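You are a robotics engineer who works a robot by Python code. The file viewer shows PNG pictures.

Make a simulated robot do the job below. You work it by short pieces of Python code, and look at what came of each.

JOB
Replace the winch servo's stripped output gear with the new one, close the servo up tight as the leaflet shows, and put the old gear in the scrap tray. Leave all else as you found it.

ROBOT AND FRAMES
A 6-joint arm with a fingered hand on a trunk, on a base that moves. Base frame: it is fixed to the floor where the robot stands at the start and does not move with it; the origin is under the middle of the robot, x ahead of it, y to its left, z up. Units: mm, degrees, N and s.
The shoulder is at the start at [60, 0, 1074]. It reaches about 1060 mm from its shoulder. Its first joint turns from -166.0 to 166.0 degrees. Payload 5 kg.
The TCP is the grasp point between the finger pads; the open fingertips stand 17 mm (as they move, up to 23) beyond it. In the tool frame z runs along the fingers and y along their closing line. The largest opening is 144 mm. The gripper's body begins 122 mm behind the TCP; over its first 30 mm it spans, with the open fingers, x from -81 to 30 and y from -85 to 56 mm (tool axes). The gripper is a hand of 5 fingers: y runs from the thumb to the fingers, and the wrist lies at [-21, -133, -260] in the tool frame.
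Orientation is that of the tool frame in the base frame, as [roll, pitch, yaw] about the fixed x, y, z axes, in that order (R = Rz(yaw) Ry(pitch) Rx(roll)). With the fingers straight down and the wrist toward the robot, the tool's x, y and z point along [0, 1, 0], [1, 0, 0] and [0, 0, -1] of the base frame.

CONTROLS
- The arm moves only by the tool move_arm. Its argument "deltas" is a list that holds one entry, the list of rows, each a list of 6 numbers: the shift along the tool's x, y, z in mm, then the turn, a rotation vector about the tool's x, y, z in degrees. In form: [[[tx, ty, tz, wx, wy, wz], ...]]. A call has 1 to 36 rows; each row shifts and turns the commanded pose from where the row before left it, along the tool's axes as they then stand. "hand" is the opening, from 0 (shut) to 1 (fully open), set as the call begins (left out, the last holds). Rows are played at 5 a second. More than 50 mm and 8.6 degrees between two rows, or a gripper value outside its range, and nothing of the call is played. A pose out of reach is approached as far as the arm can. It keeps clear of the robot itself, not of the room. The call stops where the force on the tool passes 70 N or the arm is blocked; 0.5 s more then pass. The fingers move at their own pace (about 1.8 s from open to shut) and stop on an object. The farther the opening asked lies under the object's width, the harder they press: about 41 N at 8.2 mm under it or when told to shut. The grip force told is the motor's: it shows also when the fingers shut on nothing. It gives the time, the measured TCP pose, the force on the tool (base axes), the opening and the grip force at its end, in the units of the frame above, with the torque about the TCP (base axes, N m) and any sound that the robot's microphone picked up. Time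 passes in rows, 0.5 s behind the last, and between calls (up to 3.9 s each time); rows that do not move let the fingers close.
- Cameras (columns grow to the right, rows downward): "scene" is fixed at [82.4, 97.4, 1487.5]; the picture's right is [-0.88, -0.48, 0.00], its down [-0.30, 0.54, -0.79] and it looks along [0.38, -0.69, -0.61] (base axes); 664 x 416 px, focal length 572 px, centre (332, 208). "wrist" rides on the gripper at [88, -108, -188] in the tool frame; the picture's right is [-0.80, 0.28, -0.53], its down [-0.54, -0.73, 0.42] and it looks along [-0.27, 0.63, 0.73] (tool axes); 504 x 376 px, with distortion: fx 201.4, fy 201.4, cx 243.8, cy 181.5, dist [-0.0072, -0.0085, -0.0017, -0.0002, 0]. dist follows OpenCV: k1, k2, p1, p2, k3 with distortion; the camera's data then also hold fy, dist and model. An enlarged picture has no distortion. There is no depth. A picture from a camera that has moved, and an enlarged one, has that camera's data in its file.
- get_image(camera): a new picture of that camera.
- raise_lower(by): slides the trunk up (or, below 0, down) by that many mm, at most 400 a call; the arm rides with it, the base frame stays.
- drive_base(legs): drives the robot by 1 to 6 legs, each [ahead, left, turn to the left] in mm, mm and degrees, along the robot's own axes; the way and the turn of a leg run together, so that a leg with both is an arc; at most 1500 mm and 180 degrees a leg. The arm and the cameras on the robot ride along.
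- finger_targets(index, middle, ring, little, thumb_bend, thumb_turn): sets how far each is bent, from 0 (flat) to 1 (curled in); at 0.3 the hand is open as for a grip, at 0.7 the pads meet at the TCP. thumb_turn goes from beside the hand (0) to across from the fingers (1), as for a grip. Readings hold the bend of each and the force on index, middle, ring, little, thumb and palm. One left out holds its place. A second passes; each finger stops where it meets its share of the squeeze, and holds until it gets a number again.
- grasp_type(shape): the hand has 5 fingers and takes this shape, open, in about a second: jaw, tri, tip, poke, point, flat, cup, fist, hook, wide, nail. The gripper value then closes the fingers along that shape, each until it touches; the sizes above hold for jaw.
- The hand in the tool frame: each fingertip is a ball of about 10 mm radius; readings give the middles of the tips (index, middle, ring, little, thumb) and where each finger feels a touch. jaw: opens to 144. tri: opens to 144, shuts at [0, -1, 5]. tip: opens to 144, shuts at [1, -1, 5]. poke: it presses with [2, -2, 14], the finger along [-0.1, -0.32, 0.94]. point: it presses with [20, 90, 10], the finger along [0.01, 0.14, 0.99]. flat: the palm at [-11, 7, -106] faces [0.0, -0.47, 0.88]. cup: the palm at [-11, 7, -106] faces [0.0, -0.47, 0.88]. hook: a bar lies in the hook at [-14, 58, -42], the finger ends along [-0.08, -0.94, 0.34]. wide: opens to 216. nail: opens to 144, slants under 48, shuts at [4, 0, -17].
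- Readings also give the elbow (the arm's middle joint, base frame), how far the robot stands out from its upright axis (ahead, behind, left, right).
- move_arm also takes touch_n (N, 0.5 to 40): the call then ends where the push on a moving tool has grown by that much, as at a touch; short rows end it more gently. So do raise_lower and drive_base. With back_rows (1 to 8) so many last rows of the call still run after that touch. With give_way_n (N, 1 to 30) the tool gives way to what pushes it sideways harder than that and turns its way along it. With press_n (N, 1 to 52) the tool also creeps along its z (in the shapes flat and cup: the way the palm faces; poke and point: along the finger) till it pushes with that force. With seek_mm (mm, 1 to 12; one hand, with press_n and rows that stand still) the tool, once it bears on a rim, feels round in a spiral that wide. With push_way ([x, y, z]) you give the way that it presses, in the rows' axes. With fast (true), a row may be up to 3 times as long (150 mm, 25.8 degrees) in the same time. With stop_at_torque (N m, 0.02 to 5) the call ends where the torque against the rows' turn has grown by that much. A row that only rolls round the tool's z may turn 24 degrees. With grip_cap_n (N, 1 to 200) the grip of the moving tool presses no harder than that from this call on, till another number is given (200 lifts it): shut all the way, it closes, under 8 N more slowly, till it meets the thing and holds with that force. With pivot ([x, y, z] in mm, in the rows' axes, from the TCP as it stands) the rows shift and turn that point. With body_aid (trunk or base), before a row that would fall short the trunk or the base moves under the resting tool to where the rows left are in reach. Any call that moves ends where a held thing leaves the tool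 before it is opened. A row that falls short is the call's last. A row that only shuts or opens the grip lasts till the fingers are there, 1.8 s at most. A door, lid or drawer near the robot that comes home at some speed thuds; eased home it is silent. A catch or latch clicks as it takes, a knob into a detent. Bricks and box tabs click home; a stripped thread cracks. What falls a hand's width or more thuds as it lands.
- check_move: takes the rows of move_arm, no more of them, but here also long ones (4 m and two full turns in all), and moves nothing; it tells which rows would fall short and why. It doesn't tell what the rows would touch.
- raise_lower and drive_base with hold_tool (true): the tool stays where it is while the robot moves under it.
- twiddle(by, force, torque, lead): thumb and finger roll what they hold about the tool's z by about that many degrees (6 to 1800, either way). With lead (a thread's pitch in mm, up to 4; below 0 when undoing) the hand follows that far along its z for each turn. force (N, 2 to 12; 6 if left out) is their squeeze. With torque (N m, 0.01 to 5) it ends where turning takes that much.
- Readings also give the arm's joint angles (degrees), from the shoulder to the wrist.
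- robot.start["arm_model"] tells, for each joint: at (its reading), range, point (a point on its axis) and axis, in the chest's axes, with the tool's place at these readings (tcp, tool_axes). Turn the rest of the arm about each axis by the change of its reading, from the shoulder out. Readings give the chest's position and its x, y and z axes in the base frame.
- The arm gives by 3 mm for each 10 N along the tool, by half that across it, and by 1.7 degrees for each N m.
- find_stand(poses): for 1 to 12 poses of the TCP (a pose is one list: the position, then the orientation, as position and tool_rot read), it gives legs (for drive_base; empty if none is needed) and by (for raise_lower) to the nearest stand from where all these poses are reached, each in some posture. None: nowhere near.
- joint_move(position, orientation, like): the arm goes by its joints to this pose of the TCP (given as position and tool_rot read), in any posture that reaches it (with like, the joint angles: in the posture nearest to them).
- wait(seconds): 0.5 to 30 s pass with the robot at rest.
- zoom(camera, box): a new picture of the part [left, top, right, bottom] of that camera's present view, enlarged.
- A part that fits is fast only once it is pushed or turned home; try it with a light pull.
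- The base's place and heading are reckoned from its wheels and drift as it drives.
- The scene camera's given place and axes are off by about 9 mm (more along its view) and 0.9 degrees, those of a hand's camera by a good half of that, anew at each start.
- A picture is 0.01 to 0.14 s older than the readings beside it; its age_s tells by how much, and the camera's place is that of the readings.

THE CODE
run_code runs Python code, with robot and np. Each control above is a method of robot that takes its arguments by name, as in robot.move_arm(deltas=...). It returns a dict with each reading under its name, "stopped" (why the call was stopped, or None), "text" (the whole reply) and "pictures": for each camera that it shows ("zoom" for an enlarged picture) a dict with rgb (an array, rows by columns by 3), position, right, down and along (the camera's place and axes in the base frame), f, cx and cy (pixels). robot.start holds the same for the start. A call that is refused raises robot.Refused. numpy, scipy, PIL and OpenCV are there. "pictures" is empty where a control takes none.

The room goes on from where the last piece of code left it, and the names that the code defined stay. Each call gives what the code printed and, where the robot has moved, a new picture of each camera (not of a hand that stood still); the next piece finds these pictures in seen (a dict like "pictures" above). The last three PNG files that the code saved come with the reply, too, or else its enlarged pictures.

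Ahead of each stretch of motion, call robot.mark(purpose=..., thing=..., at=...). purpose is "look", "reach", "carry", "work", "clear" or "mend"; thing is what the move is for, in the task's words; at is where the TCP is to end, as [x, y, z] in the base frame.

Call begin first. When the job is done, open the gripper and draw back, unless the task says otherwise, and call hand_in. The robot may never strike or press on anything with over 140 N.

Request:
begin()

```text
The code runs in /workdir/runs/start0.
time_s: 0.0
position: [19.0, -465.6, 1010.6]
tool_rot: [-180.0, -0.2, 90.0]
wrist_force: [-0.3, 0.7, -1.0]
moment: [0.01, -0.01, 0.02]
finger_gap: 143.7
grip_force: 0.0
shape: jaw
bend: [0.3, 0.3, 0.3, 0.3, 0.3, 0.97]
finger forces: [0.0, 0.0, 0.0, 0.0, 0.1, 0.1]
fingertips: [[9.0, 81.1, 5.5], [-15.9, 82.1, 5.9], [-39.9, 82.4, -0.1], [-61.0, 80.0, -26.3], [-0.5, -83.4, 3.1]]
joint angles: [109.8, 14.4, 0.0, 100.2, 5.0, 97.9, -149.9]
elbow: [16.5, -117.9, 1408.3]
trunk travel left (down, up): [-483.0, 107.0]
robot x, y, heading: [-0.9, 2.2, -0.1]
stands out: [319.0, 319.0, 319.0, 553.0]
chest position: [-1.2, 0.1, 1073.5]
chest axes: [[1.0, 0.0, 0.0007], [0.0, 1.0, 0.0009], [-0.0007, -0.0009, 1.0]]
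at 0 s; pictures: scene, wrist
```

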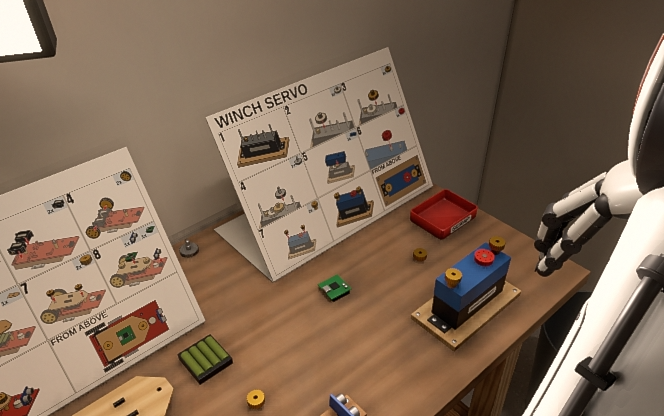

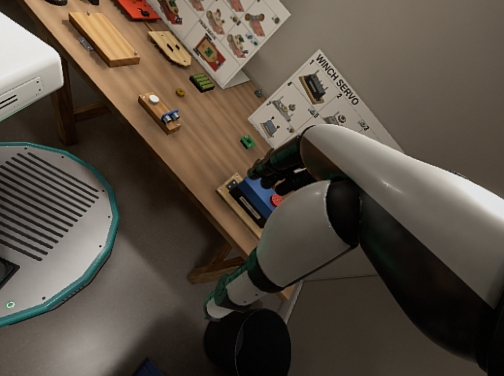

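```python
import numpy as np, cv2
from PIL import Image
print(robot.start.keys())
for k,v in robot.start.items():
    if k not in('pictures','text'): print(k,v)
for c,p in robot.start['pictures'].items():
    print(c,{k:v for k,v in p.items() if k!='rgb'})
def zs(cam,box,name):
    r=robot.zoom(camera=cam,box=box)
    p=r['pictures']['zoom']
    Image.fromarray(p['rgb']).save(name)
    print(name,p['rgb'].shape,{k:v for k,v in p.items() if k!='rgb'})
    return p
z1=zs('scene',[200,40,440,290],'z1.png')
z2=zs('scene',[400,180,540,350],'z2.png')
```

```text
dict_keys(['stopped', 'text', 'time_s', 'position', 'tool_rot', 'wrist_force', 'moment', 'finger_gap', 'grip_force', 'shape', 'bend', 'finger forces', 'fingertips', 'joint angles', 'elbow', 'trunk travel left (down, up)', 'robot x, y, heading', 'stands out', 'chest position', 'chest axes', 'pictures', 'arm_model'])
stopped None
time_s 0.0
position [19.0, -465.6, 1010.6]
tool_rot [-180.0, -0.2, 90.0]
wrist_force [-0.3, 0.7, -1.0]
moment [0.01, -0.01, 0.02]
finger_gap 143.7
grip_force 0.0
shape jaw
bend [0.3, 0.3, 0.3, 0.3, 0.3, 0.97]
finger forces [0.0, 0.0, 0.0, 0.0, 0.1, 0.1]
fingertips [[9.0, 81.1, 5.5], [-15.9, 82.1, 5.9], [-39.9, 82.4, -0.1], [-61.0, 80.0, -26.3], [-0.5, -83.4, 3.1]]
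joint angles [109.8, 14.4, 0.0, 100.2, 5.0, 97.9, -149.9]
elbow [16.5, -117.9, 1408.3]
trunk travel left (down, up) [-483.0, 107.0]
robot x, y, heading [-0.9, 2.2, -0.1]
stands out [319.0, 319.0, 319.0, 553.0]
chest position [-1.2, 0.1, 1073.5]
chest axes [[1.0, 0.0, 0.0007], [0.0, 1.0, 0.0009], [-0.0007, -0.0009, 1.0]]
arm_model {'at': [109.79, 14.36, 0.0, 100.16, 5.02, 97.95, -149.94], 'range': [[-164.0, 164.0], [-84.0, 118.0], [0.0, 0.0], [2.0, 147.0], [-164.0, 164.0], [-164.0, 164.0], [-172.0, 172.0]], 'point': [[60.7, 0.8, -171.4], [60.8, 1.0, 0.2], [52.0, -23.7, 103.0], [18.5, -116.9, 333.3], [-27.5, -244.6, 314.6], [-113.5, -483.6, 199.0], [-71.4, -483.6, 143.1]], 'axis': [[-0.0007, -0.0009, -1.0], [0.941, -0.3385, -0.0004], [0.0, 0.0, 0.0], [0.941, -0.3385, -0.0004], [-0.3083, -0.8564, -0.4141], [0.6469, -0.7499, -0.1385], [0.601, -0.0009, -0.7992]], 'slides': [False, False, False, False, False, False, False], 'tcp': [19.6, -462.5, -61.3], 'tool_axes': [[0.0005, 1.0, -0.0007], [1.0, -0.0005, -0.001], [-0.001, -0.0007, -1.0]]}
scene {'position': array([  82.4,   97.4, 1487.5]), 'right': array([-0.8756, -0.483 ,  0.    ]), 'down': array([-0.296 ,  0.5367, -0.7902]), 'along': array([ 0.3817, -0.6919, -0.6129]), 'f': 571.5, 'cx': 332.0, 'cy': 208.0, 'age_s': 0.099}
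wrist {'position': array([ -88.8, -377.6, 1199.5]), 'right': array([ 0.2828, -0.7969,  0.5338]), 'down': array([-0.7271, -0.5411, -0.4227]), 'along': array([ 0.6257, -0.2685, -0.7324]), 'f': 201.4, 'cx': 243.8, 'cy': 181.5, 'fy': 201.4, 'dist': array([-0.0072, -0.0085, -0.0017, -0.0002,  0.    ]), 'model': 'radial', 'age_s': 0.027}
z1.png (416, 664, 3) {'position': array([  82.4,   97.4, 1487.5]), 'right': array([-0.8756, -0.483 ,  0.    ]), 'down': array([-0.296 ,  0.5367, -0.7902]), 'along': array([ 0.3817, -0.6919, -0.6129]), 'f': 950.9, 'cx': 352.0, 'cy': 279.6, 'age_s': 0.099}
z2.png (416, 664, 3) {'position': array([  82.4,   97.4, 1487.5]), 'right': array([-0.8756, -0.483 ,  0.    ]), 'down': array([-0.296 ,  0.5367, -0.7902]), 'along': array([ 0.3817, -0.6919, -0.6129]), 'f': 1398.4, 'cx': -5.7, 'cy': 68.5, 'age_s': 0.099}
at 0 s; pictures: z1.png, z2.png
```

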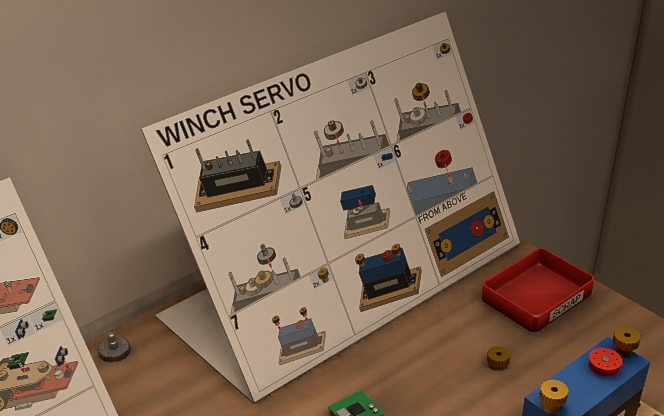

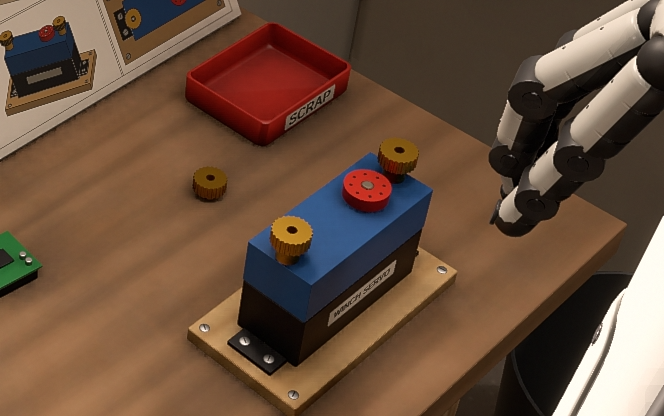

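```python
z=zs('scene',[215,105,320,175],'z1.png')
z=zs('scene',[305,65,410,135],'z2.png')
z=zs('scene',[235,150,340,235],'z3.png')
```

```text
z1.png (416, 664, 3) {'position': array([  82.4,   97.4, 1487.5]), 'right': array([-0.8756, -0.483 ,  0.    ]), 'down': array([-0.296 ,  0.5367, -0.7902]), 'along': array([ 0.3817, -0.6919, -0.6129]), 'f': 3396.2, 'cx': 715.3, 'cy': 612.1, 'age_s': 0.099}
z2.png (416, 664, 3) {'position': array([  82.4,   97.4, 1487.5]), 'right': array([-0.8756, -0.483 ,  0.    ]), 'down': array([-0.296 ,  0.5367, -0.7902]), 'along': array([ 0.3817, -0.6919, -0.6129]), 'f': 3396.2, 'cx': 180.5, 'cy': 849.8, 'age_s': 0.099}
z3.png (416, 664, 3) {'position': array([  82.4,   97.4, 1487.5]), 'right': array([-0.8756, -0.483 ,  0.    ]), 'down': array([-0.296 ,  0.5367, -0.7902]), 'along': array([ 0.3817, -0.6919, -0.6129]), 'f': 2796.9, 'cx': 549.8, 'cy': 283.9, 'age_s': 0.099}
at 0 s; pictures: z1.png, z2.png, z3.png
```

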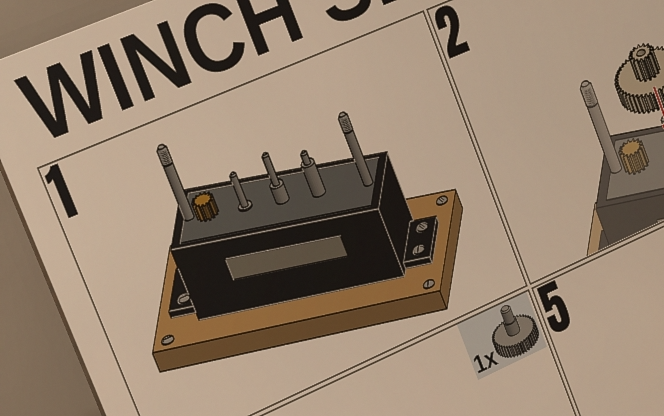

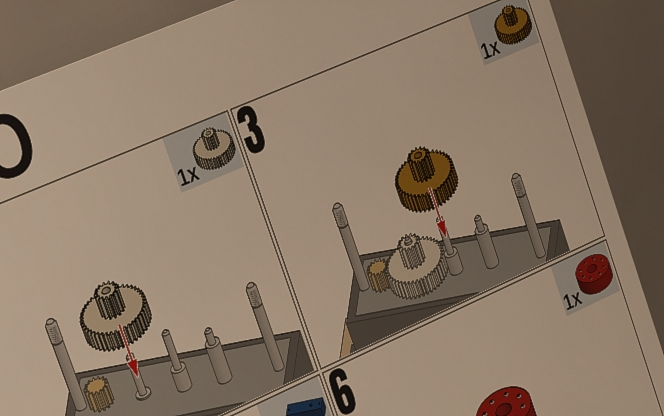

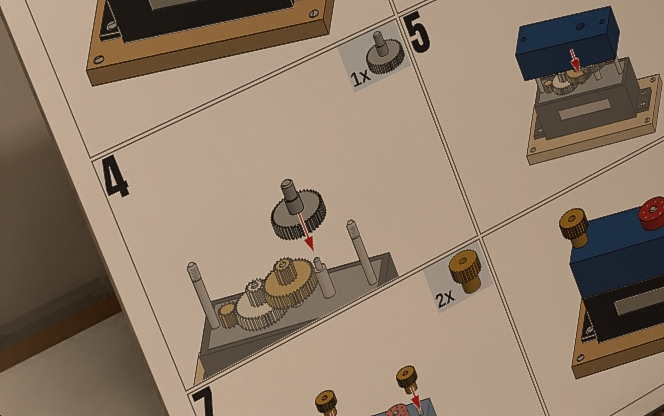

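```python
z=zs('scene',[315,115,425,190],'z1.png')
z=zs('scene',[265,190,375,270],'z2.png')
z=zs('scene',[140,215,250,285],'z3.png')
```

```text
z1.png (416, 664, 3) {'position': array([  82.4,   97.4, 1487.5]), 'right': array([-0.8756, -0.483 ,  0.    ]), 'down': array([-0.296 ,  0.5367, -0.7902]), 'along': array([ 0.3817, -0.6919, -0.6129]), 'f': 3169.8, 'cx': 121.2, 'cy': 515.8, 'age_s': 0.099}
z2.png (416, 664, 3) {'position': array([  82.4,   97.4, 1487.5]), 'right': array([-0.8756, -0.483 ,  0.    ]), 'down': array([-0.296 ,  0.5367, -0.7902]), 'along': array([ 0.3817, -0.6919, -0.6129]), 'f': 2971.7, 'cx': 394.4, 'cy': 93.6, 'age_s': 0.099}
z3.png (416, 664, 3) {'position': array([  82.4,   97.4, 1487.5]), 'right': array([-0.8756, -0.483 ,  0.    ]), 'down': array([-0.296 ,  0.5367, -0.7902]), 'along': array([ 0.3817, -0.6919, -0.6129]), 'f': 3396.2, 'cx': 1146.2, 'cy': -41.6, 'age_s': 0.099}
at 0 s; pictures: z1.png, z2.png, z3.png
```

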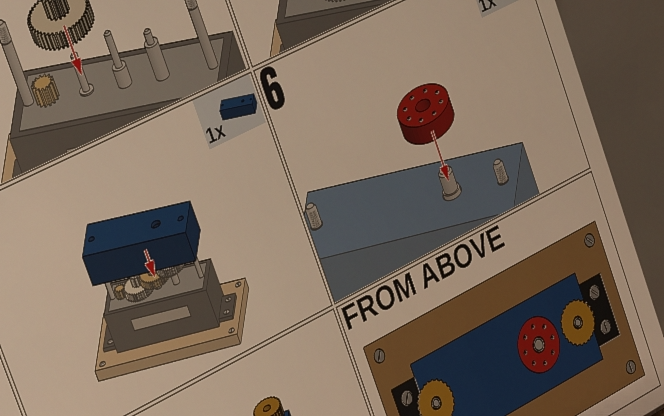

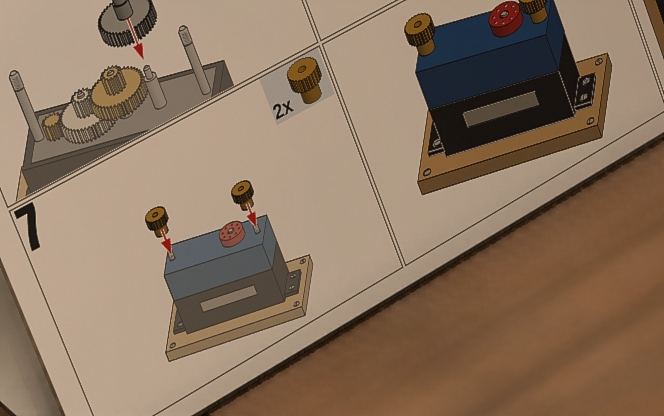

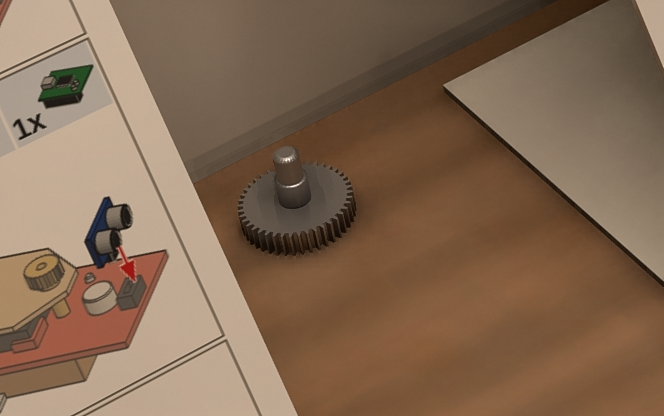

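```python
z=zs('wrist',[100,0,330,170],'z1.png')
z=zs('wrist',[190,120,330,260],'z2.png')
z=zs('scene',[420,225,530,300],'z3.png')
```

```text
z1.png (376, 504, 3) {'position': array([ -88.8, -377.6, 1199.5]), 'right': array([ 0.2828, -0.7969,  0.5338]), 'down': array([-0.7271, -0.5411, -0.4227]), 'along': array([ 0.6257, -0.2685, -0.7324]), 'f': 432.9, 'cx': 316.1, 'cy': 399.4, 'age_s': 0.027}
z2.png (376, 504, 3) {'position': array([ -88.8, -377.6, 1199.5]), 'right': array([ 0.2828, -0.7969,  0.5338]), 'down': array([-0.7271, -0.5411, -0.4227]), 'along': array([ 0.6257, -0.2685, -0.7324]), 'f': 539.6, 'cx': 208.2, 'cy': 164.6, 'age_s': 0.027}
z3.png (416, 664, 3) {'position': array([  82.4,   97.4, 1487.5]), 'right': array([-0.8756, -0.483 ,  0.    ]), 'down': array([-0.296 ,  0.5367, -0.7902]), 'along': array([ 0.3817, -0.6919, -0.6129]), 'f': 3169.8, 'cx': -461.2, 'cy': -94.3, 'age_s': 0.099}
at 0 s; pictures: z1.png, z2.png, z3.png
```

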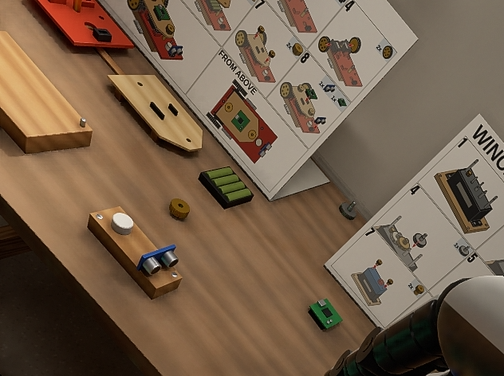

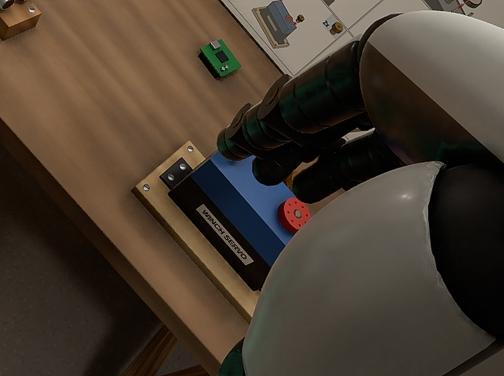

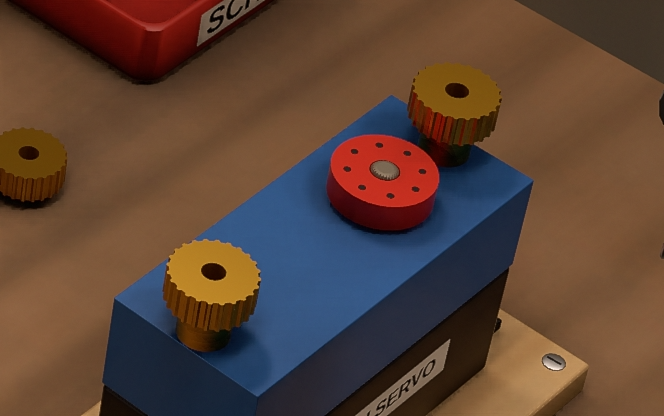

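```python
def ray(p,u,v):
    if 'dist' in p and p.get('dist') is not None:
        K=np.array([[p['f'],0,p['cx']],[0,p.get('fy',p['f']),p['cy']],[0,0,1]])
        x,y=cv2.undistortPoints(np.array([[[u,v]]],float),K,np.array(p['dist']))[0,0]
    else:
        x,y=(u-p['cx'])/p['f'],(v-p['cy'])/p['f']
    d=x*np.array(p['right'])+y*np.array(p['down'])+np.array(p['along'])
    return np.array(p['position'],float),d/np.linalg.norm(d)
def tri(*rs):
    A=np.zeros((3,3));b=np.zeros(3)
    for o,d in rs:
        M=np.eye(3)-np.outer(d,d);A+=M;b+=M@o
    X=np.linalg.solve(A,b)
    return X,[round(float(np.linalg.norm(np.cross(X-o,d))),1) for o,d in rs]
def onz(r,z):
    o,d=r;return o+d*(z-o[2])/d[2]
def proj(p,X):
    v=np.array(X,float)-p['position'];z=v@p['along']
    x,y=v@p['right']/z,v@p['down']/z
    if p.get('dist') is not None:
        k1,k2,p1,p2,k3=p['dist'];r2=x*x+y*y;s=1+k1*r2+k2*r2*r2
        x,y=x*s+2*p1*x*y+p2*(r2+2*x*x),y*s+p1*(r2+2*y*y)+2*p2*x*y
    return np.array([p['cx']+p['f']*x,p['cy']+p['f']*y])
np.set_printoptions(precision=1,suppress=True)
def zs(cam,box,name,up=1):
    r=robot.zoom(camera=cam,box=[int(round(b)) for b in box])
    p=r['pictures']['zoom']
    im=Image.fromarray(p['rgb'])
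    im.save(name)
    return p
S0=robot.start['pictures']['scene'];W0=robot.start['pictures']['wrist']
wa=zs('wrist',[210,160,294,223],'z1.png')
wb=zs('wrist',[180,55,285,160],'z2.png')
sa=zs('scene',[405,280,520,352],'z3.png')
```

```text
at 0 s; pictures: z1.png, z2.png, z3.png
```

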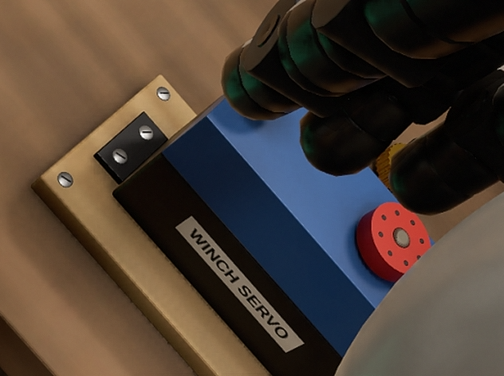

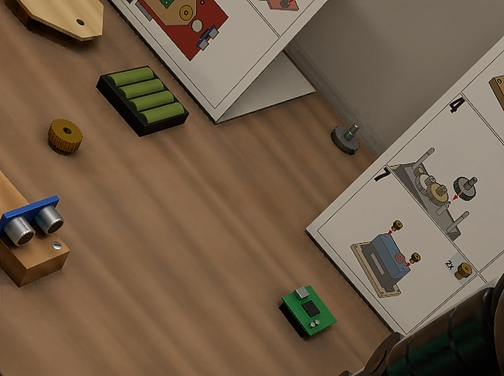

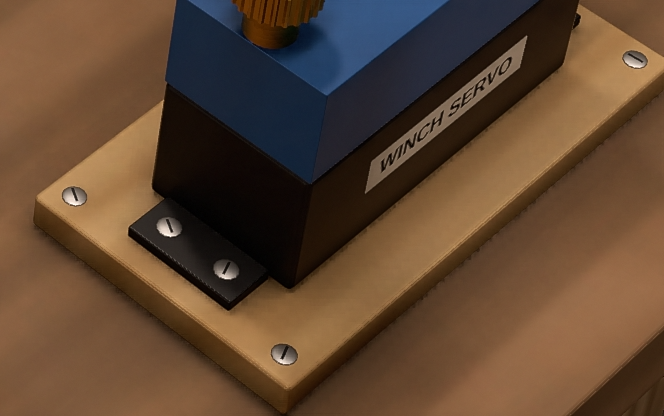

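```python
sb=zs('scene',[420,225,530,300],'z3.png')
sg=zs('scene',[140,215,250,285],'z2.png')
pts={'screw_front':((sa,284,354),(wa,65,179)),'screw_back':((sa,74,196),(wa,163,93)),
'tabf':((sa,226,269),(wa,119,157)),'tabb':((sa,168,227),(wa,146,132)),
'lidcorner':((sa,328,95),(wa,206,116)),'lidlow':((sa,311,183),(wa,163,153)),'horn':((sb,385,169),(wa,402,237)),
'gear_top':((sg,286,152),(wb,356,125)),'leafcorner':((S0,274,280),(wb,307,230)),'leaf2corner':((S0,204,323),(wb,216,122)),'nut3':((S0,255,396),(wb,67,130)),
'lab1':((sa,365,193),(wa,176,229))}
for k,(a,b) in pts.items():
    print(k,tri(ray(*a),ray(*b)))
```

```text
screw_front (array([ 188.9, -476.9,  801.7]), [2.0, 2.0])
screw_back (array([ 257.5, -501.2,  801.4]), [2.0, 2.0])
tabf (array([ 211.3, -493.5,  805. ]), [2.3, 2.3])
tabb (array([ 230.2, -499.8,  805.2]), [2.0, 2.0])
lidcorner (array([ 194.9, -496.9,  876.8]), [2.1, 2.1])
lidlow (array([ 194.9, -497.6,  844. ]), [1.9, 1.9])
horn (array([ 190.2, -584.9,  888.4]), [2.2, 2.2])
gear_top (array([ 679.6, -450.8,  815.6]), [1.8, 1.8])
leafcorner (array([ 501.9, -459.5,  794.5]), [2.4, 2.4])
leaf2corner (array([ 550.9, -332.7,  790. ]), [0.3, 0.3])
nut3 (array([ 395.7, -253.6,  803.4]), [2.3, 2.3])
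lab1 (array([ 185.2, -523.4,  819.7]), [2.1, 2.1])
at 0 s; pictures: z3.png, z2.png
```

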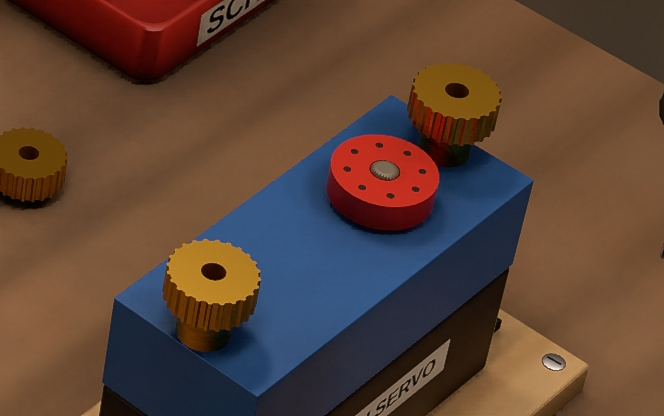

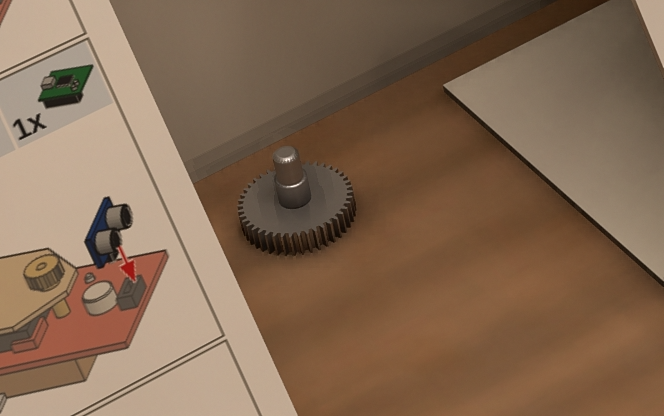

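```python
T=790
def S(u,v,z,p=S0): return onz(ray(p,u,v),z)
print('lid corners',[S(*q,877,sb) for q in [(258,397),(114,298),(391,96),(533,181)]])
for z in (895,900,905): print('nuts',z,S(213,271,z,sb),S(457,91,z,sb))
print('nutA base',S(201,336,877,sb))
print('horn',S(385,169,888,sb),S(331,168,888,sb),S(439,175,888,sb))
print('nutA width',S(165,271,900,sb),S(260,273,900,sb))
print('loose nut',S(419,253,802))
print('tray',[S(*q,810) for q in [(410,212),(443,190),(477,206),(441,228)]])
print('table corner',S(589,271,T),S(440,416,T), S(480,205,T))
print('leaf1',S(274,280,T),S(434,186,T),'back',S(214,229,T))
print('leaf2',S(204,323,T),S(60,410,T))
print('gear',S(296,203,798,sg),S(238,205,798,sg),S(355,200,798,sg))
print('wall',S(200,180,T,sg),S(560,5,T,sg))
print('pcb',S(334,288,800),'batt',S(205,358,805))
print('leaf1 topleft',tri(ray(S0,206,116),ray(W0,319,49)))
print('leaf2 topright',tri(ray(S0,127,147),ray(W0,291,14)))
print('leaf2 back', onz(ray(wb,317,90),T),onz(ray(wb,216,122),T))
print('table front',[onz(ray(W0,*q),T) for q in [(20,5),(100,95),(200,208),(240,250)]])
```

```text
lid corners [array([ 196.3, -498.9,  877. ]), array([ 242.3, -515.2,  877. ]), array([ 201.2, -632.5,  877. ]), array([ 155.3, -616.3,  877. ])]
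nuts 895 [ 218.2 -519.4  895. ] [ 182.  -622.2  895. ]
nuts 900 [ 217.1 -514.1  900. ] [ 181.1 -616.1  900. ]
nuts 905 [ 215.9 -508.9  905. ] [ 180.3 -610.   905. ]
nutA base [ 216.8 -512.9  877. ]
horn [ 191.4 -588.4  888. ] [ 204.7 -581.6  888. ] [ 177.5 -593.3  888. ]
nutA width [ 228.1 -508.   900. ] [ 206.  -519.4  900. ]
loose nut [ 311.  -636.9  802. ]
tray [array([ 367.4, -728.7,  810. ]), array([ 337. , -827.4,  810. ]), array([ 260.7, -809.1,  810. ]), array([ 298.5, -712. ,  810. ])]
table corner [  37.9 -749.5  790. ] [ 166.4 -357.9  790. ] [ 261.7 -841.9  790. ]
leaf1 [ 506.6 -465.8  790. ] [ 366.  -859.1  790. ] back [ 681.8 -524.6  790. ]
leaf2 [ 550.7 -332.5  790. ] [ 624.8 -115.5  790. ]
gear [ 679.  -450.6  798. ] [ 693.8 -441.4  798. ] [ 664.2 -460.3  798. ]
wall [ 718.9 -450.9  790. ] [ 673.7 -574.9  790. ]
pcb [ 402.8 -490.3  800. ] batt [ 497.2 -271.8  805. ]
leaf1 topleft (array([ 642. , -505.6, 1048.8]), [2.2, 2.2])
leaf2 topright (array([ 685.4, -380.1, 1049.2]), [0.1, 0.1])
leaf2 back [ 729.9 -396.2  790. ] [ 551.4 -332.9  790. ]
table front [array([318.6, 115.6, 790. ]), array([ 233.9, -141.6,  790. ]), array([ 123.3, -452.9,  790. ]), array([  83.2, -579.9,  790. ])]
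at 0 s; pictures: none, as the robot has not moved
```

```python
from scipy.spatial.transform import Rotation as Rot, Slerp
YAW=70.6
U=np.array([np.sin(np.radians(YAW)),-np.cos(np.radians(YAW)),0]);Wd=np.array([np.cos(np.radians(YAW)),np.sin(np.radians(YAW)),0]);Z=np.array([0,0,1.])
def tf(P): P=np.array(P,float);return np.array([P@U,P@Wd,P[2]])
def ft(u,w,z): return u*U+w*Wd+z*Z
def RPY(r): return Rot.from_euler('xyz',r,degrees=True)
R0=RPY([180,0,YAW])
print(R0.as_matrix().round(3).tolist(),U,Wd)
print(robot.find_stand(poses=[[217,-514,900,180,0,YAW],[181,-616,900,180,0,YAW],[316,-770,830,180,0,YAW],[679,-450,815,180,0,YAW],[300,-500,800,180,0,YAW]])['text'])
z=zs('scene',[232,120,282,151],'z1.png')
z=zs('scene',[372,150,432,210],'z2.png')
z=zs('scene',[255,180,315,218],'z3.png')
```

```text
[[0.332, 0.943, 0.0], [0.943, -0.332, -0.0], [0.0, 0.0, -1.0]] [ 0.9 -0.3  0. ] [0.3 0.9 0. ]
legs: [[0.0, -150.0, 0.0]]
by: 0.0
at 0 s; pictures: scene, wrist, z1.png, z2.png, z3.png
```

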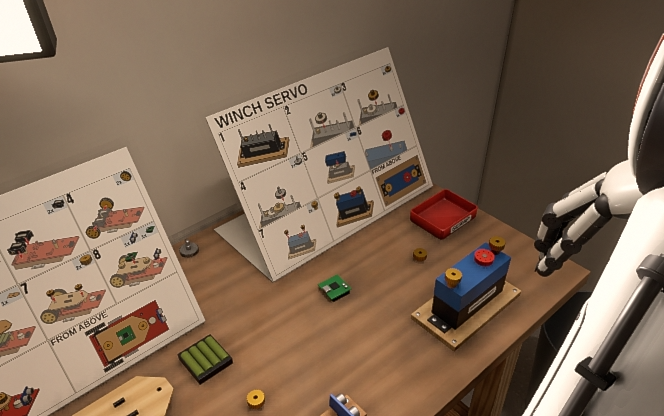

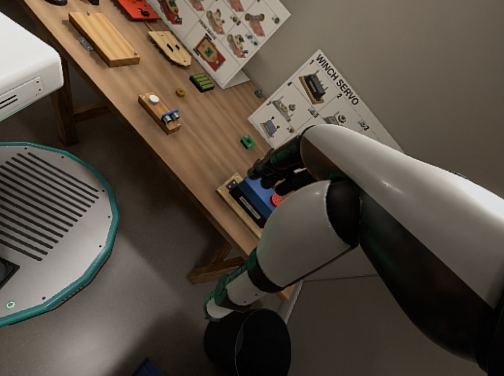

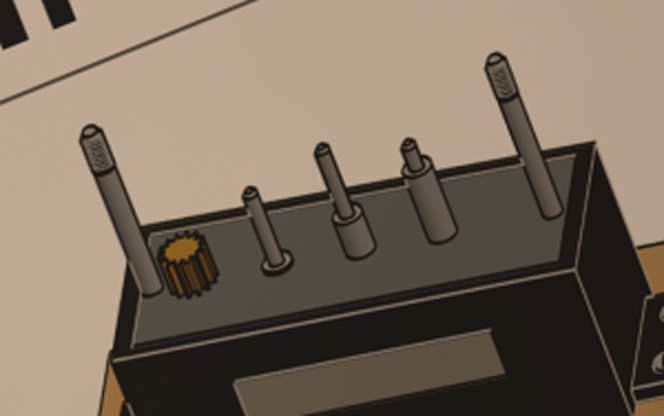

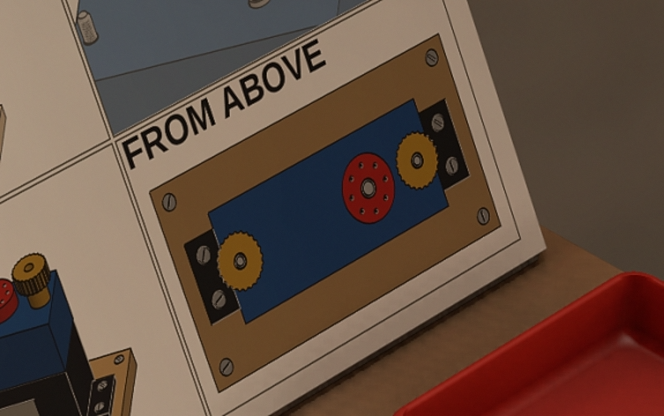

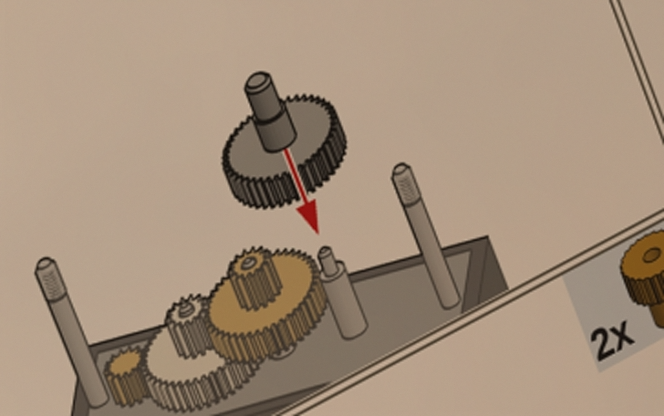

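```python
def rows_between(p0,Ra,p1,Rb):
    return list(Ra.inv().apply(np.array(p1,float)-p0))+list((Ra.inv()*Rb).as_rotvec(degrees=True))
st=robot.start
P=np.array(st['position']);Rc=RPY(st['tool_rot'])
for q in [[217,-514,900],[181,-616,900],[181,-616,980],[316,-770,830],[316,-770,900],[679,-450,815],[679,-450,900],[300,-500,800]]:
    print(q,robot.check_move(deltas=[[[float(x) for x in rows_between(P,Rc,q,R0)]]])['text'])
```

```text
[217, -514, 900] every row is in reach
fingertips at the last pose, as now bent (base frame): [[296.0, -531.0, 896.0], [289.0, -555.0, 895.0], [282.0, -577.0, 901.0], [272.0, -596.0, 927.0], [139.0, -485.0, 898.0]]
[181, -616, 900] every row is in reach
fingertips at the last pose, as now bent (base frame): [[260.0, -633.0, 896.0], [253.0, -657.0, 896.0], [246.0, -679.0, 902.0], [236.0, -698.0, 928.0], [102.0, -587.0, 898.0]]
[181, -616, 980] every row is in reach
fingertips at the last pose, as now bent (base frame): [[260.0, -633.0, 976.0], [253.0, -656.0, 976.0], [246.0, -678.0, 982.0], [236.0, -698.0, 1008.0], [103.0, -586.0, 978.0]]
[316, -770, 830] every row is in reach
fingertips at the last pose, as now bent (base frame): [[395.0, -787.0, 827.0], [388.0, -811.0, 826.0], [381.0, -833.0, 832.0], [371.0, -853.0, 858.0], [237.0, -741.0, 829.0]]
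[316, -770, 900] every row is in reach
fingertips at the last pose, as now bent (base frame): [[395.0, -787.0, 897.0], [388.0, -811.0, 896.0], [381.0, -833.0, 902.0], [371.0, -852.0, 928.0], [237.0, -741.0, 899.0]]
[679, -450, 815] every row is in reach
fingertips at the last pose, as now bent (base frame): [[758.0, -467.0, 811.0], [751.0, -491.0, 810.0], [744.0, -513.0, 816.0], [734.0, -533.0, 842.0], [601.0, -421.0, 813.0]]
[679, -450, 900] every row is in reach
fingertips at the last pose, as now bent (base frame): [[758.0, -467.0, 896.0], [751.0, -491.0, 895.0], [744.0, -513.0, 901.0], [734.0, -533.0, 927.0], [601.0, -421.0, 898.0]]
[300, -500, 800] every row is in reach
fingertips at the last pose, as now bent (base frame): [[379.0, -517.0, 796.0], [372.0, -541.0, 795.0], [365.0, -563.0, 801.0], [355.0, -583.0, 827.0], [222.0, -471.0, 798.0]]
at 0 s; pictures: scene, wrist
```

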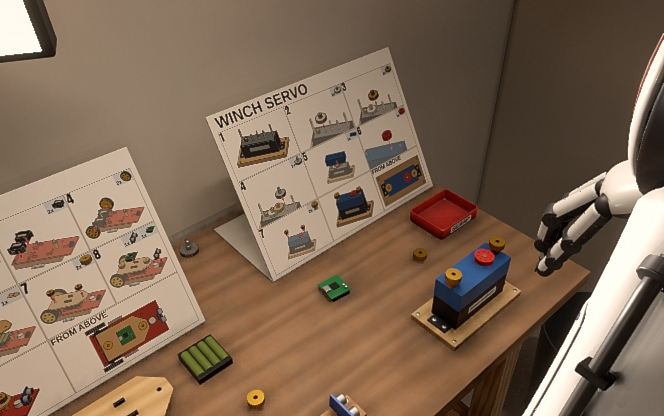

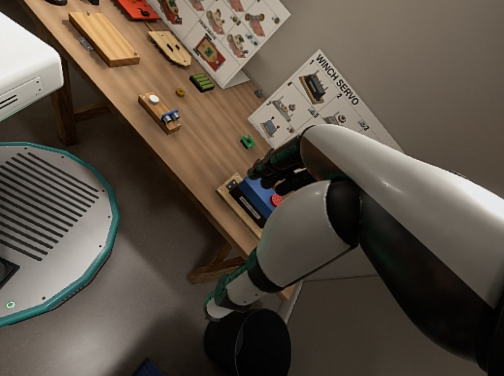

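```python
LOG=[]
class St: pass
C=St(); C.p=np.array(st['position'],float); C.R=RPY(st['tool_rot']); C.last=st
def show(r,full=False):
    C.last=r; LOG.append(r)
    p=np.array(r['position'])
    print('t',r['time_s'],'stop:',r['stopped'],'| uwz',tf(p).round(2).tolist(),'rot',r['tool_rot'],'F',r['wrist_force'],'M',r['moment'],'gap',r['finger_gap'],'grip',r['grip_force'],'ff',r['finger forces'])
    known=('stopped','text','time_s','position','tool_rot','wrist_force','moment','finger_gap','grip_force','shape','bend','finger forces','fingertips','joint angles','elbow','trunk travel left (down, up)','robot x, y, heading','stands out','chest position','chest axes','pictures')
    ex={k:v for k,v in r.items() if k not in known}
    if ex: print('  extra',ex)
    print('  tips',r['fingertips'][0],r['fingertips'][4],'chest z',r['chest position'][2])
    if full: print(r['text'])
def sync(r=None):
    r=r or C.last
    C.p=np.array(r['position'],float); C.R=RPY(r['tool_rot'])
def path_rows(wps,R1=None,step=40,rstep=7,blend=30,ease=True,rot_span=(0,1)):
    """rows along the waypoints (base frame), corners rounded, eased at both ends"""
    pts=[C.p]+[np.array(w,float) for w in wps]
    poly=[pts[0]]
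    for i in range(1,len(pts)-1):
        a,b,c=pts[i-1],pts[i],pts[i+1]
        la,lc=np.linalg.norm(b-a),np.linalg.norm(c-b)
        if la<1e-6 or lc<1e-6: continue
        d=min(blend,la*0.5,lc*0.5)
        p0=b+(a-b)/la*d;p2=b+(c-b)/lc*d
        for t in np.linspace(0,1,9): poly.append((1-t)**2*p0+2*t*(1-t)*b+t*t*p2)
    poly.append(pts[-1]);poly=np.array(poly)
    s=np.r_[0,np.cumsum(np.linalg.norm(np.diff(poly,axis=0),axis=1))];L=s[-1]
    R1=R1 if R1 is not None else C.R
    rv=(C.R.inv()*R1).as_rotvec(degrees=True);ang=np.linalg.norm(rv)/(rot_span[1]-rot_span[0])
    n=max(1,int(np.ceil(max(L/step,ang/rstep))))
    if ease and n>=2:
        w=np.r_[0.35,0.7,np.ones(max(0,n-1)),0.65,0.3] if n>=3 else np.array([0.5,1,0.7,0.3])
    else: w=np.ones(n)
    t=np.cumsum(w)/w.sum()
    rows=[];p,R=C.p,C.R
    for ti in t:
        q=np.array([np.interp(ti*L,s,poly[:,k]) for k in range(3)]) if L>1e-9 else pts[-1]
        tr=np.clip((ti-rot_span[0])/(rot_span[1]-rot_span[0]),0,1)
        Rq=C.R*Rot.from_rotvec(rv*tr,degrees=True)
        rows.append([float(x) for x in rows_between(p,R,q,Rq)]);p,R=q,Rq
    return rows,p,R
def go(wps,R1=None,hand=None,step=40,rstep=7,blend=30,ease=True,still=0,pre=0,rot_span=(0,1),full=False,**kw):
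    rows,p,R=path_rows(wps,R1,step,rstep,blend,ease,rot_span)
    rows=[[0.]*6]*pre+rows+[[0.]*6]*still
    if hand is not None: kw['hand']=float(hand)
    r=robot.move_arm(deltas=[rows],**kw)
    show(r,full)
    if r['stopped'] or 'press_n' in kw or 'give_way_n' in kw: sync(r)
    else: C.p,C.R=p,R
    print('  rows',len(rows),'cmd uwz',tf(C.p).round(2).tolist())
    return r
def grip(hand,n=1,full=False,**kw):
    r=robot.move_arm(deltas=[[[0.]*6]*n],hand=float(hand),**kw);show(r,full);return r
def mark(purpose,thing,at): robot.mark(purpose=purpose,thing=thing,at=[float(round(x,1)) for x in at])
nA=np.array([217,-514,900.])
mark('reach','near thumb nut',[217,-514,935])
r=robot.grasp_type(shape='tip');show(r,True)
r=go([[150,-497,990],[217,-514,935]],R0,hand=50/144,blend=60,full=True)
```

```text
t 0.9 stop: None | uwz [172.74, -433.33, 1011.1] rot [179.9, -0.2, 89.9] F [-0.4, -0.4, 0.3] M [-0.03, -0.02, 0.03] gap 140.0 grip 0.0 ff [0.1, 0.1, 0.0, 0.0, 0.1, 0.0]
  tips [0.8, 76.3, 6.1] [-0.5, -83.4, 3.1] chest z 1073.5
time_s: 0.9
position: [19.0, -466.1, 1011.1]
tool_rot: [179.9, -0.2, 89.9]
wrist_force: [-0.4, -0.4, 0.3]
moment: [-0.03, -0.02, 0.03]
finger_gap: 140.0
grip_force: 0.0
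shape: tip
bend: [0.32, 0.9, 0.94, 0.92, 0.31, 0.97]
finger forces: [0.1, 0.1, 0.0, 0.0, 0.1, 0.0]
fingertips: [[0.8, 76.3, 6.1], [-13.6, -5.2, -60.7], [-36.5, -10.5, -75.1], [-52.3, -13.4, -79.1], [-0.5, -83.4, 3.1]]
joint angles: [109.8, 14.4, 0.0, 100.0, 5.0, 98.0, -149.9]
elbow: [15.2, -115.8, 1406.9]
trunk travel left (down, up): [-483.0, 107.0]
robot x, y, heading: [-0.9, 2.2, -0.1]
stands out: [319.0, 319.0, 319.0, 554.0]
chest position: [-1.2, 0.1, 1073.5]
chest axes: [[1.0, 0.0, 0.0008], [0.0, 1.0, 0.0009], [-0.0008, -0.0009, 1.0]]
t 4.0 stop: None | uwz [373.5, -410.02, 935.7] rot [180.0, 0.1, 70.6] F [-0.5, -0.1, -0.3] M [-0.01, 0.01, 0.01] gap 46.5 grip 0.1 ff [0.0, 0.0, 0.0, 0.1, 0.0, 0.0]
  extra {"joints allow a turn about the tool's z of": [40.0, -60.0]}
  tips [0.8, 35.3, 6.1] [-0.7, -35.6, 5.1] chest z 1073.3
time_s: 4.0
position: [216.1, -510.8, 935.7]
tool_rot: [180.0, 0.1, 70.6]
wrist_force: [-0.5, -0.1, -0.3]
moment: [-0.01, 0.01, 0.01]
finger_gap: 46.5
grip_force: 0.1
shape: tip
bend: [0.55, 0.93, 0.95, 0.96, 0.57, 1.0]
finger forces: [0.0, 0.0, 0.0, 0.1, 0.0, 0.0]
fingertips: [[0.8, 35.3, 6.1], [-13.0, -4.6, -67.5], [-34.5, -10.1, -78.5], [-52.3, -10.9, -86.6], [-0.7, -35.6, 5.1]]
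joint angles: [87.3, 15.3, 0.0, 110.4, 32.0, 57.7, -113.7]
elbow: [66.3, -129.9, 1405.4]
joints allow a turn about the tool's z of: [40.0, -60.0]
trunk travel left (down, up): [-483.0, 107.0]
robot x, y, heading: [-0.9, 2.2, -0.1]
stands out: [319.0, 319.0, 319.0, 606.0]
chest position: [0.0, -1.8, 1073.3]
chest axes: [[1.0, 0.0, 0.0002], [0.0, 1.0, 0.001], [-0.0002, -0.001, 1.0]]
  rows 9 cmd uwz [375.41, -412.74, 935.0]
at 4 s; pictures: scene, wrist
```

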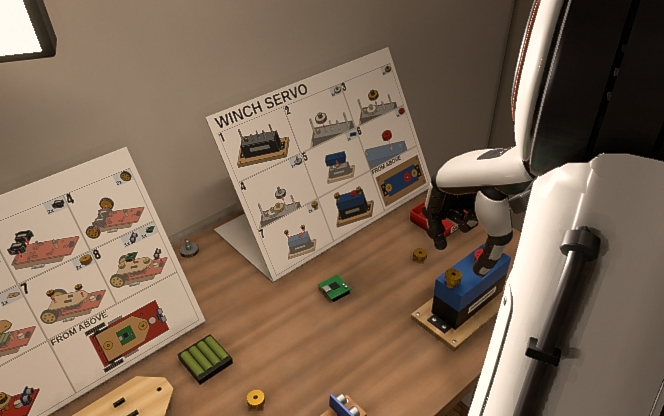

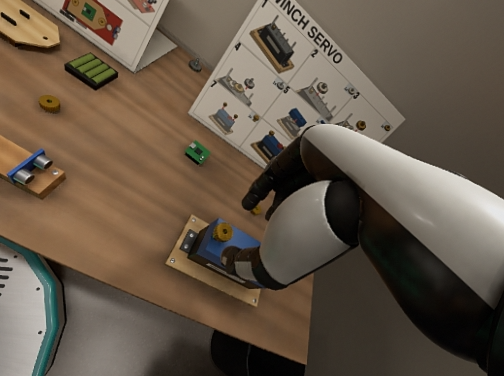

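```python
r=robot.get_image(camera='wrist');print(r['text']);W1=r['pictures']['wrist']
print({k:(v.tolist() if hasattr(v,'tolist') else v) for k,v in W1.items() if k!='rgb'})
r=robot.get_image(camera='scene');S1=r['pictures']['scene']
print({k:(v.tolist() if hasattr(v,'tolist') else v) for k,v in S1.items() if k!='rgb'})
w1a=zs('wrist',[190,190,290,280],'z1.png')
w1b=zs('wrist',[155,200,275,310],'z2.png')
s1a=zs('scene',[410,222,520,292],'z3.png')
```

```text
taken
{'position': [144.8, -394.3, 1123.6], 'right': [0.0024, -0.8441, 0.5361], 'down': [-0.8636, -0.272, -0.4246], 'along': [0.5042, -0.4619, -0.7297], 'f': 201.4, 'cx': 243.8, 'cy': 181.5, 'fy': 201.4, 'dist': [-0.0072, -0.0085, -0.0017, -0.0002, 0.0], 'model': 'radial', 'age_s': 0.038}
{'position': [82.4, 97.4, 1487.5], 'right': [-0.8756, -0.483, 0.0], 'down': [-0.296, 0.5367, -0.7902], 'along': [0.3817, -0.6919, -0.6129], 'f': 571.5, 'cx': 332.0, 'cy': 208.0, 'age_s': 0.043}
at 4 s; pictures: z1.png, z2.png, z3.png
```

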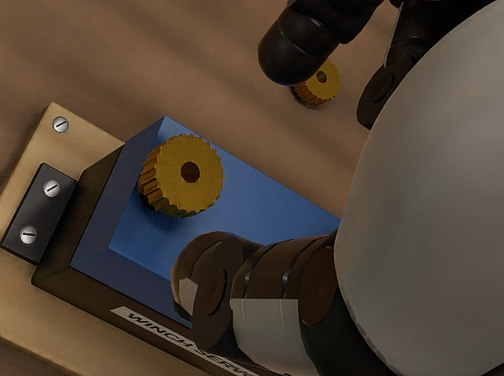

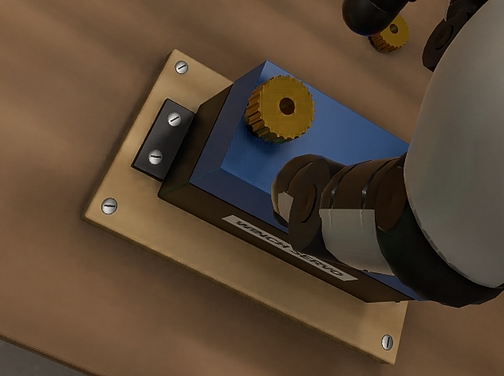

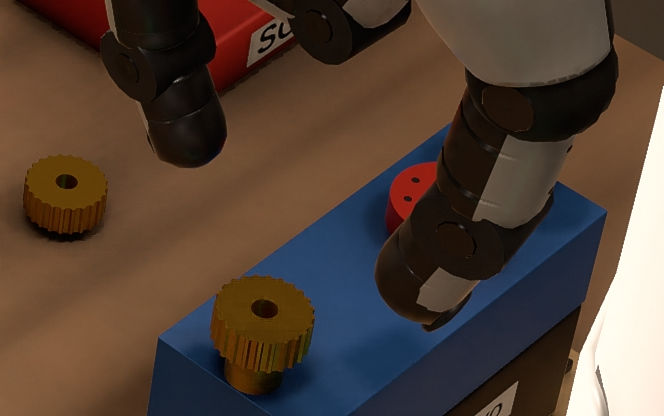

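```python
def camR(p): return np.array([p['right'],p['down'],p['along']]).T
def tool_pt(r,q): return np.array(r['position'])+RPY(r['tool_rot']).apply(q)
r0=robot.start
Rct=RPY(r0['tool_rot']).as_matrix().T@camR(W0); pct=RPY(r0['tool_rot']).inv().apply(W0['position']-np.array(r0['position']))
r1=C.last
print(pct, RPY(r1['tool_rot']).inv().apply(W1['position']-np.array(r1['position'])))
print(Rct.round(4).tolist()); print((RPY(r1['tool_rot']).as_matrix().T@camR(W1)).round(4).tolist())
print(r1['pictures']['wrist']['position'],W1['position'])
def overlay(p,items,name,k=2):
    im=cv2.resize(p['rgb'],None,fx=k,fy=k,interpolation=cv2.INTER_CUBIC).copy()
    for X,rad in items:
        uv=proj(p,X);d=(np.array(X)-p['position'])@p['along']
        c=tuple(int(round(x)) for x in (uv+0.5)*k-0.5)
        cv2.drawMarker(im,c,(0,255,0),cv2.MARKER_CROSS,8,1)
        if rad: cv2.circle(im,c,int(k*p['f']*rad/d),(0,255,0),1)
    Image.fromarray(im).save(name)
it=[(tool_pt(r1,r1['fingertips'][0]),10),(tool_pt(r1,r1['fingertips'][4]),10),(nA,0)]
overlay(w1a,it,'z1.png');overlay(s1a,it,'z2.png')
print(tri(ray(w1a,190,171),ray(s1a,264,308)))
```

```text
[  88.7 -107.8 -188.6] [  85.9 -105.9 -188.1]
[[-0.795, -0.5426, -0.2711], [0.2828, -0.7271, 0.6257], [-0.5366, 0.4208, 0.7315]]
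[[-0.7963, -0.5427, -0.2669], [0.2826, -0.7242, 0.629], [-0.5347, 0.4255, 0.7302]]
Traceback (most recent call last):
  File "code12", line 9, in <module>
    print(r1['pictures']['wrist']['position'],W1['position'])
          ~~~~~~~~~~~~~~^^^^^^^^^
KeyError: 'wrist'
at 4 s; pictures: none, as the robot has not moved
```

```python
PCT=np.array([88.3,-107.9,-188.3]); RCT=Rot.from_matrix(Rct)
def tcp_of(p):
    R=Rot.from_matrix(camR(p))*RCT.inv()
    return p['position']-R.apply(PCT),R
def overlay(p,items,name,k=2):
    im=cv2.resize(p['rgb'],None,fx=k,fy=k,interpolation=cv2.INTER_CUBIC).copy()
    for X,rad in items:
        uv=proj(p,X);d=(np.array(X)-p['position'])@p['along']
        c=tuple(int(round(x)) for x in (uv+0.5)*k-0.5)
        cv2.drawMarker(im,c,(0,255,0),cv2.MARKER_CROSS,8,1)
        if rad: cv2.circle(im,c,int(k*p['f']*rad/d),(0,255,0),1)
    Image.fromarray(im).save(name)
p1,R1_=tcp_of(W1);print(tf(p1),R1_.as_euler('xyz',degrees=True))
it=[(p1+R1_.apply(r1['fingertips'][0]),10),(p1+R1_.apply(r1['fingertips'][4]),10),(nA,0)]
overlay(w1a,it,'z1.png');overlay(s1a,it,'z2.png')
print(tri(ray(w1a,190,171),ray(s1a,264,308)))
```

```text
[ 376.4 -411.5  935.5] [179.8  -0.1  70.7]
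(array([ 214.5, -502.3,  911.5]), [0.1, 0.1])
at 4 s; pictures: z1.png, z2.png
```

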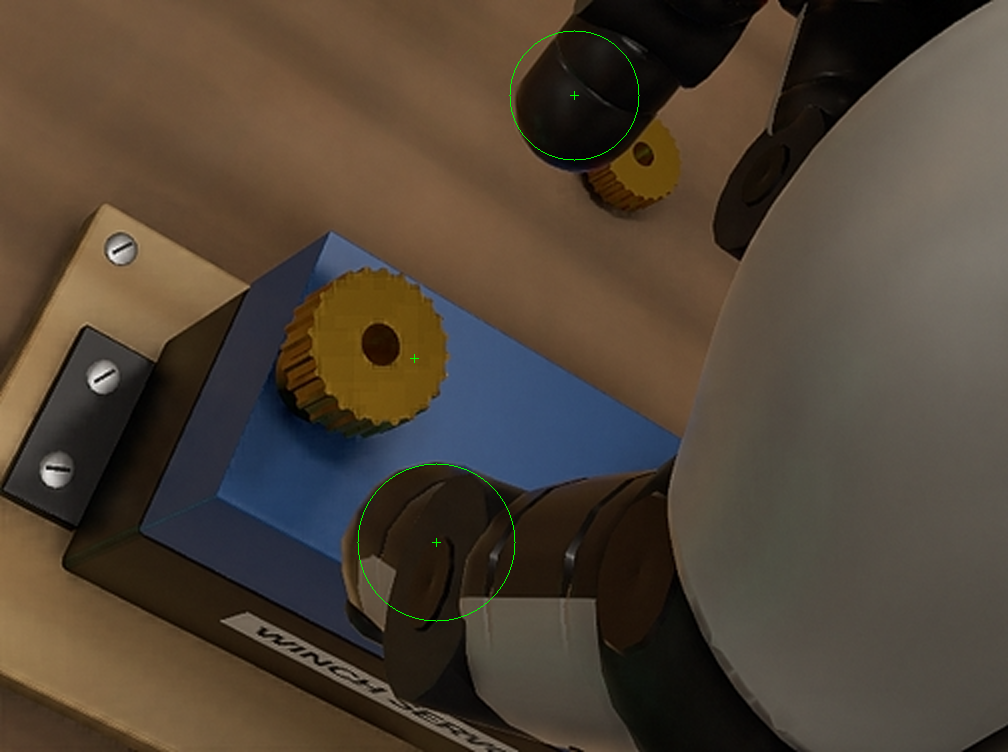

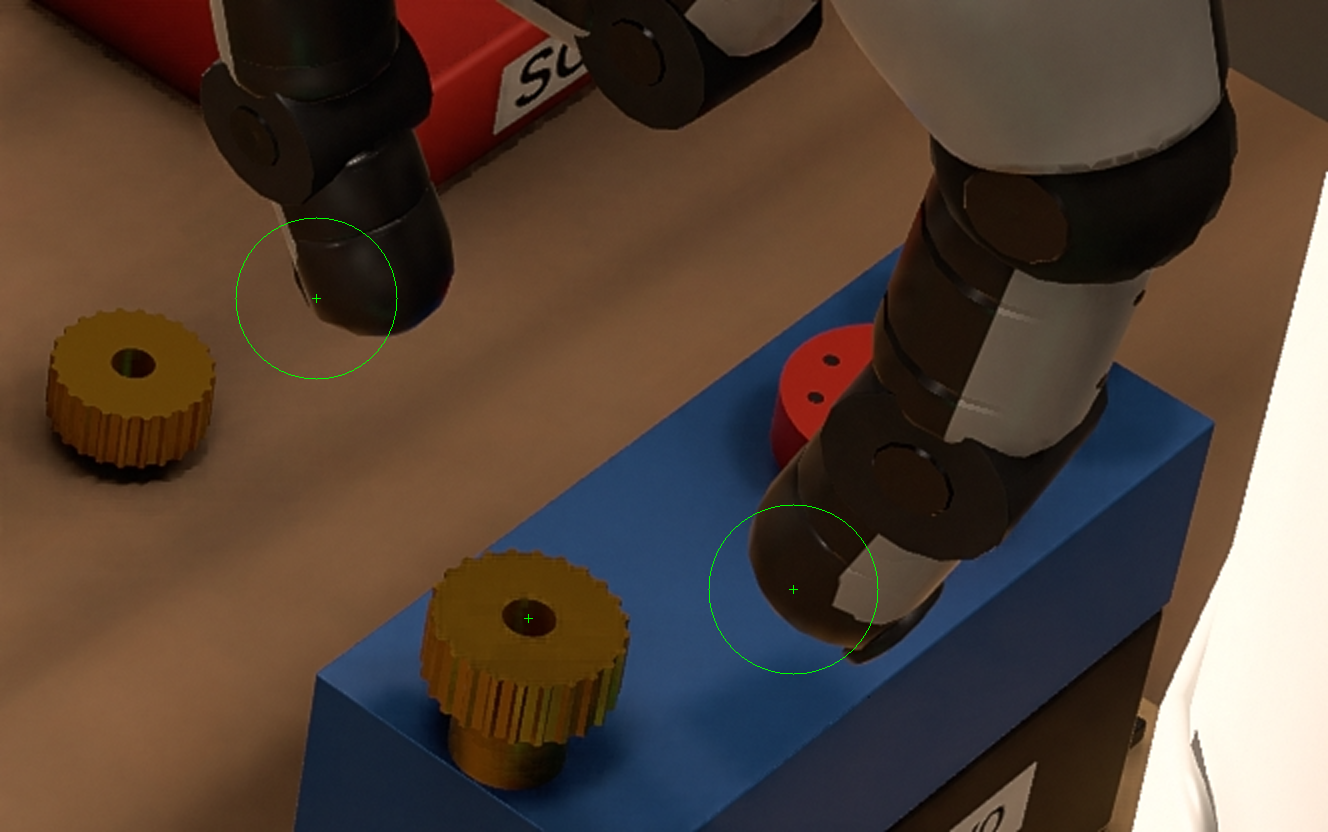

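```python
w1c=zs('wrist',[120,30,240,130],'z1.png')
w1d=zs('wrist',[0,50,130,200],'z2.png')
s1b=zs('scene',[180,260,360,416],'z3.png')
```

```text
at 4 s; pictures: z1.png, z2.png, z3.png
```

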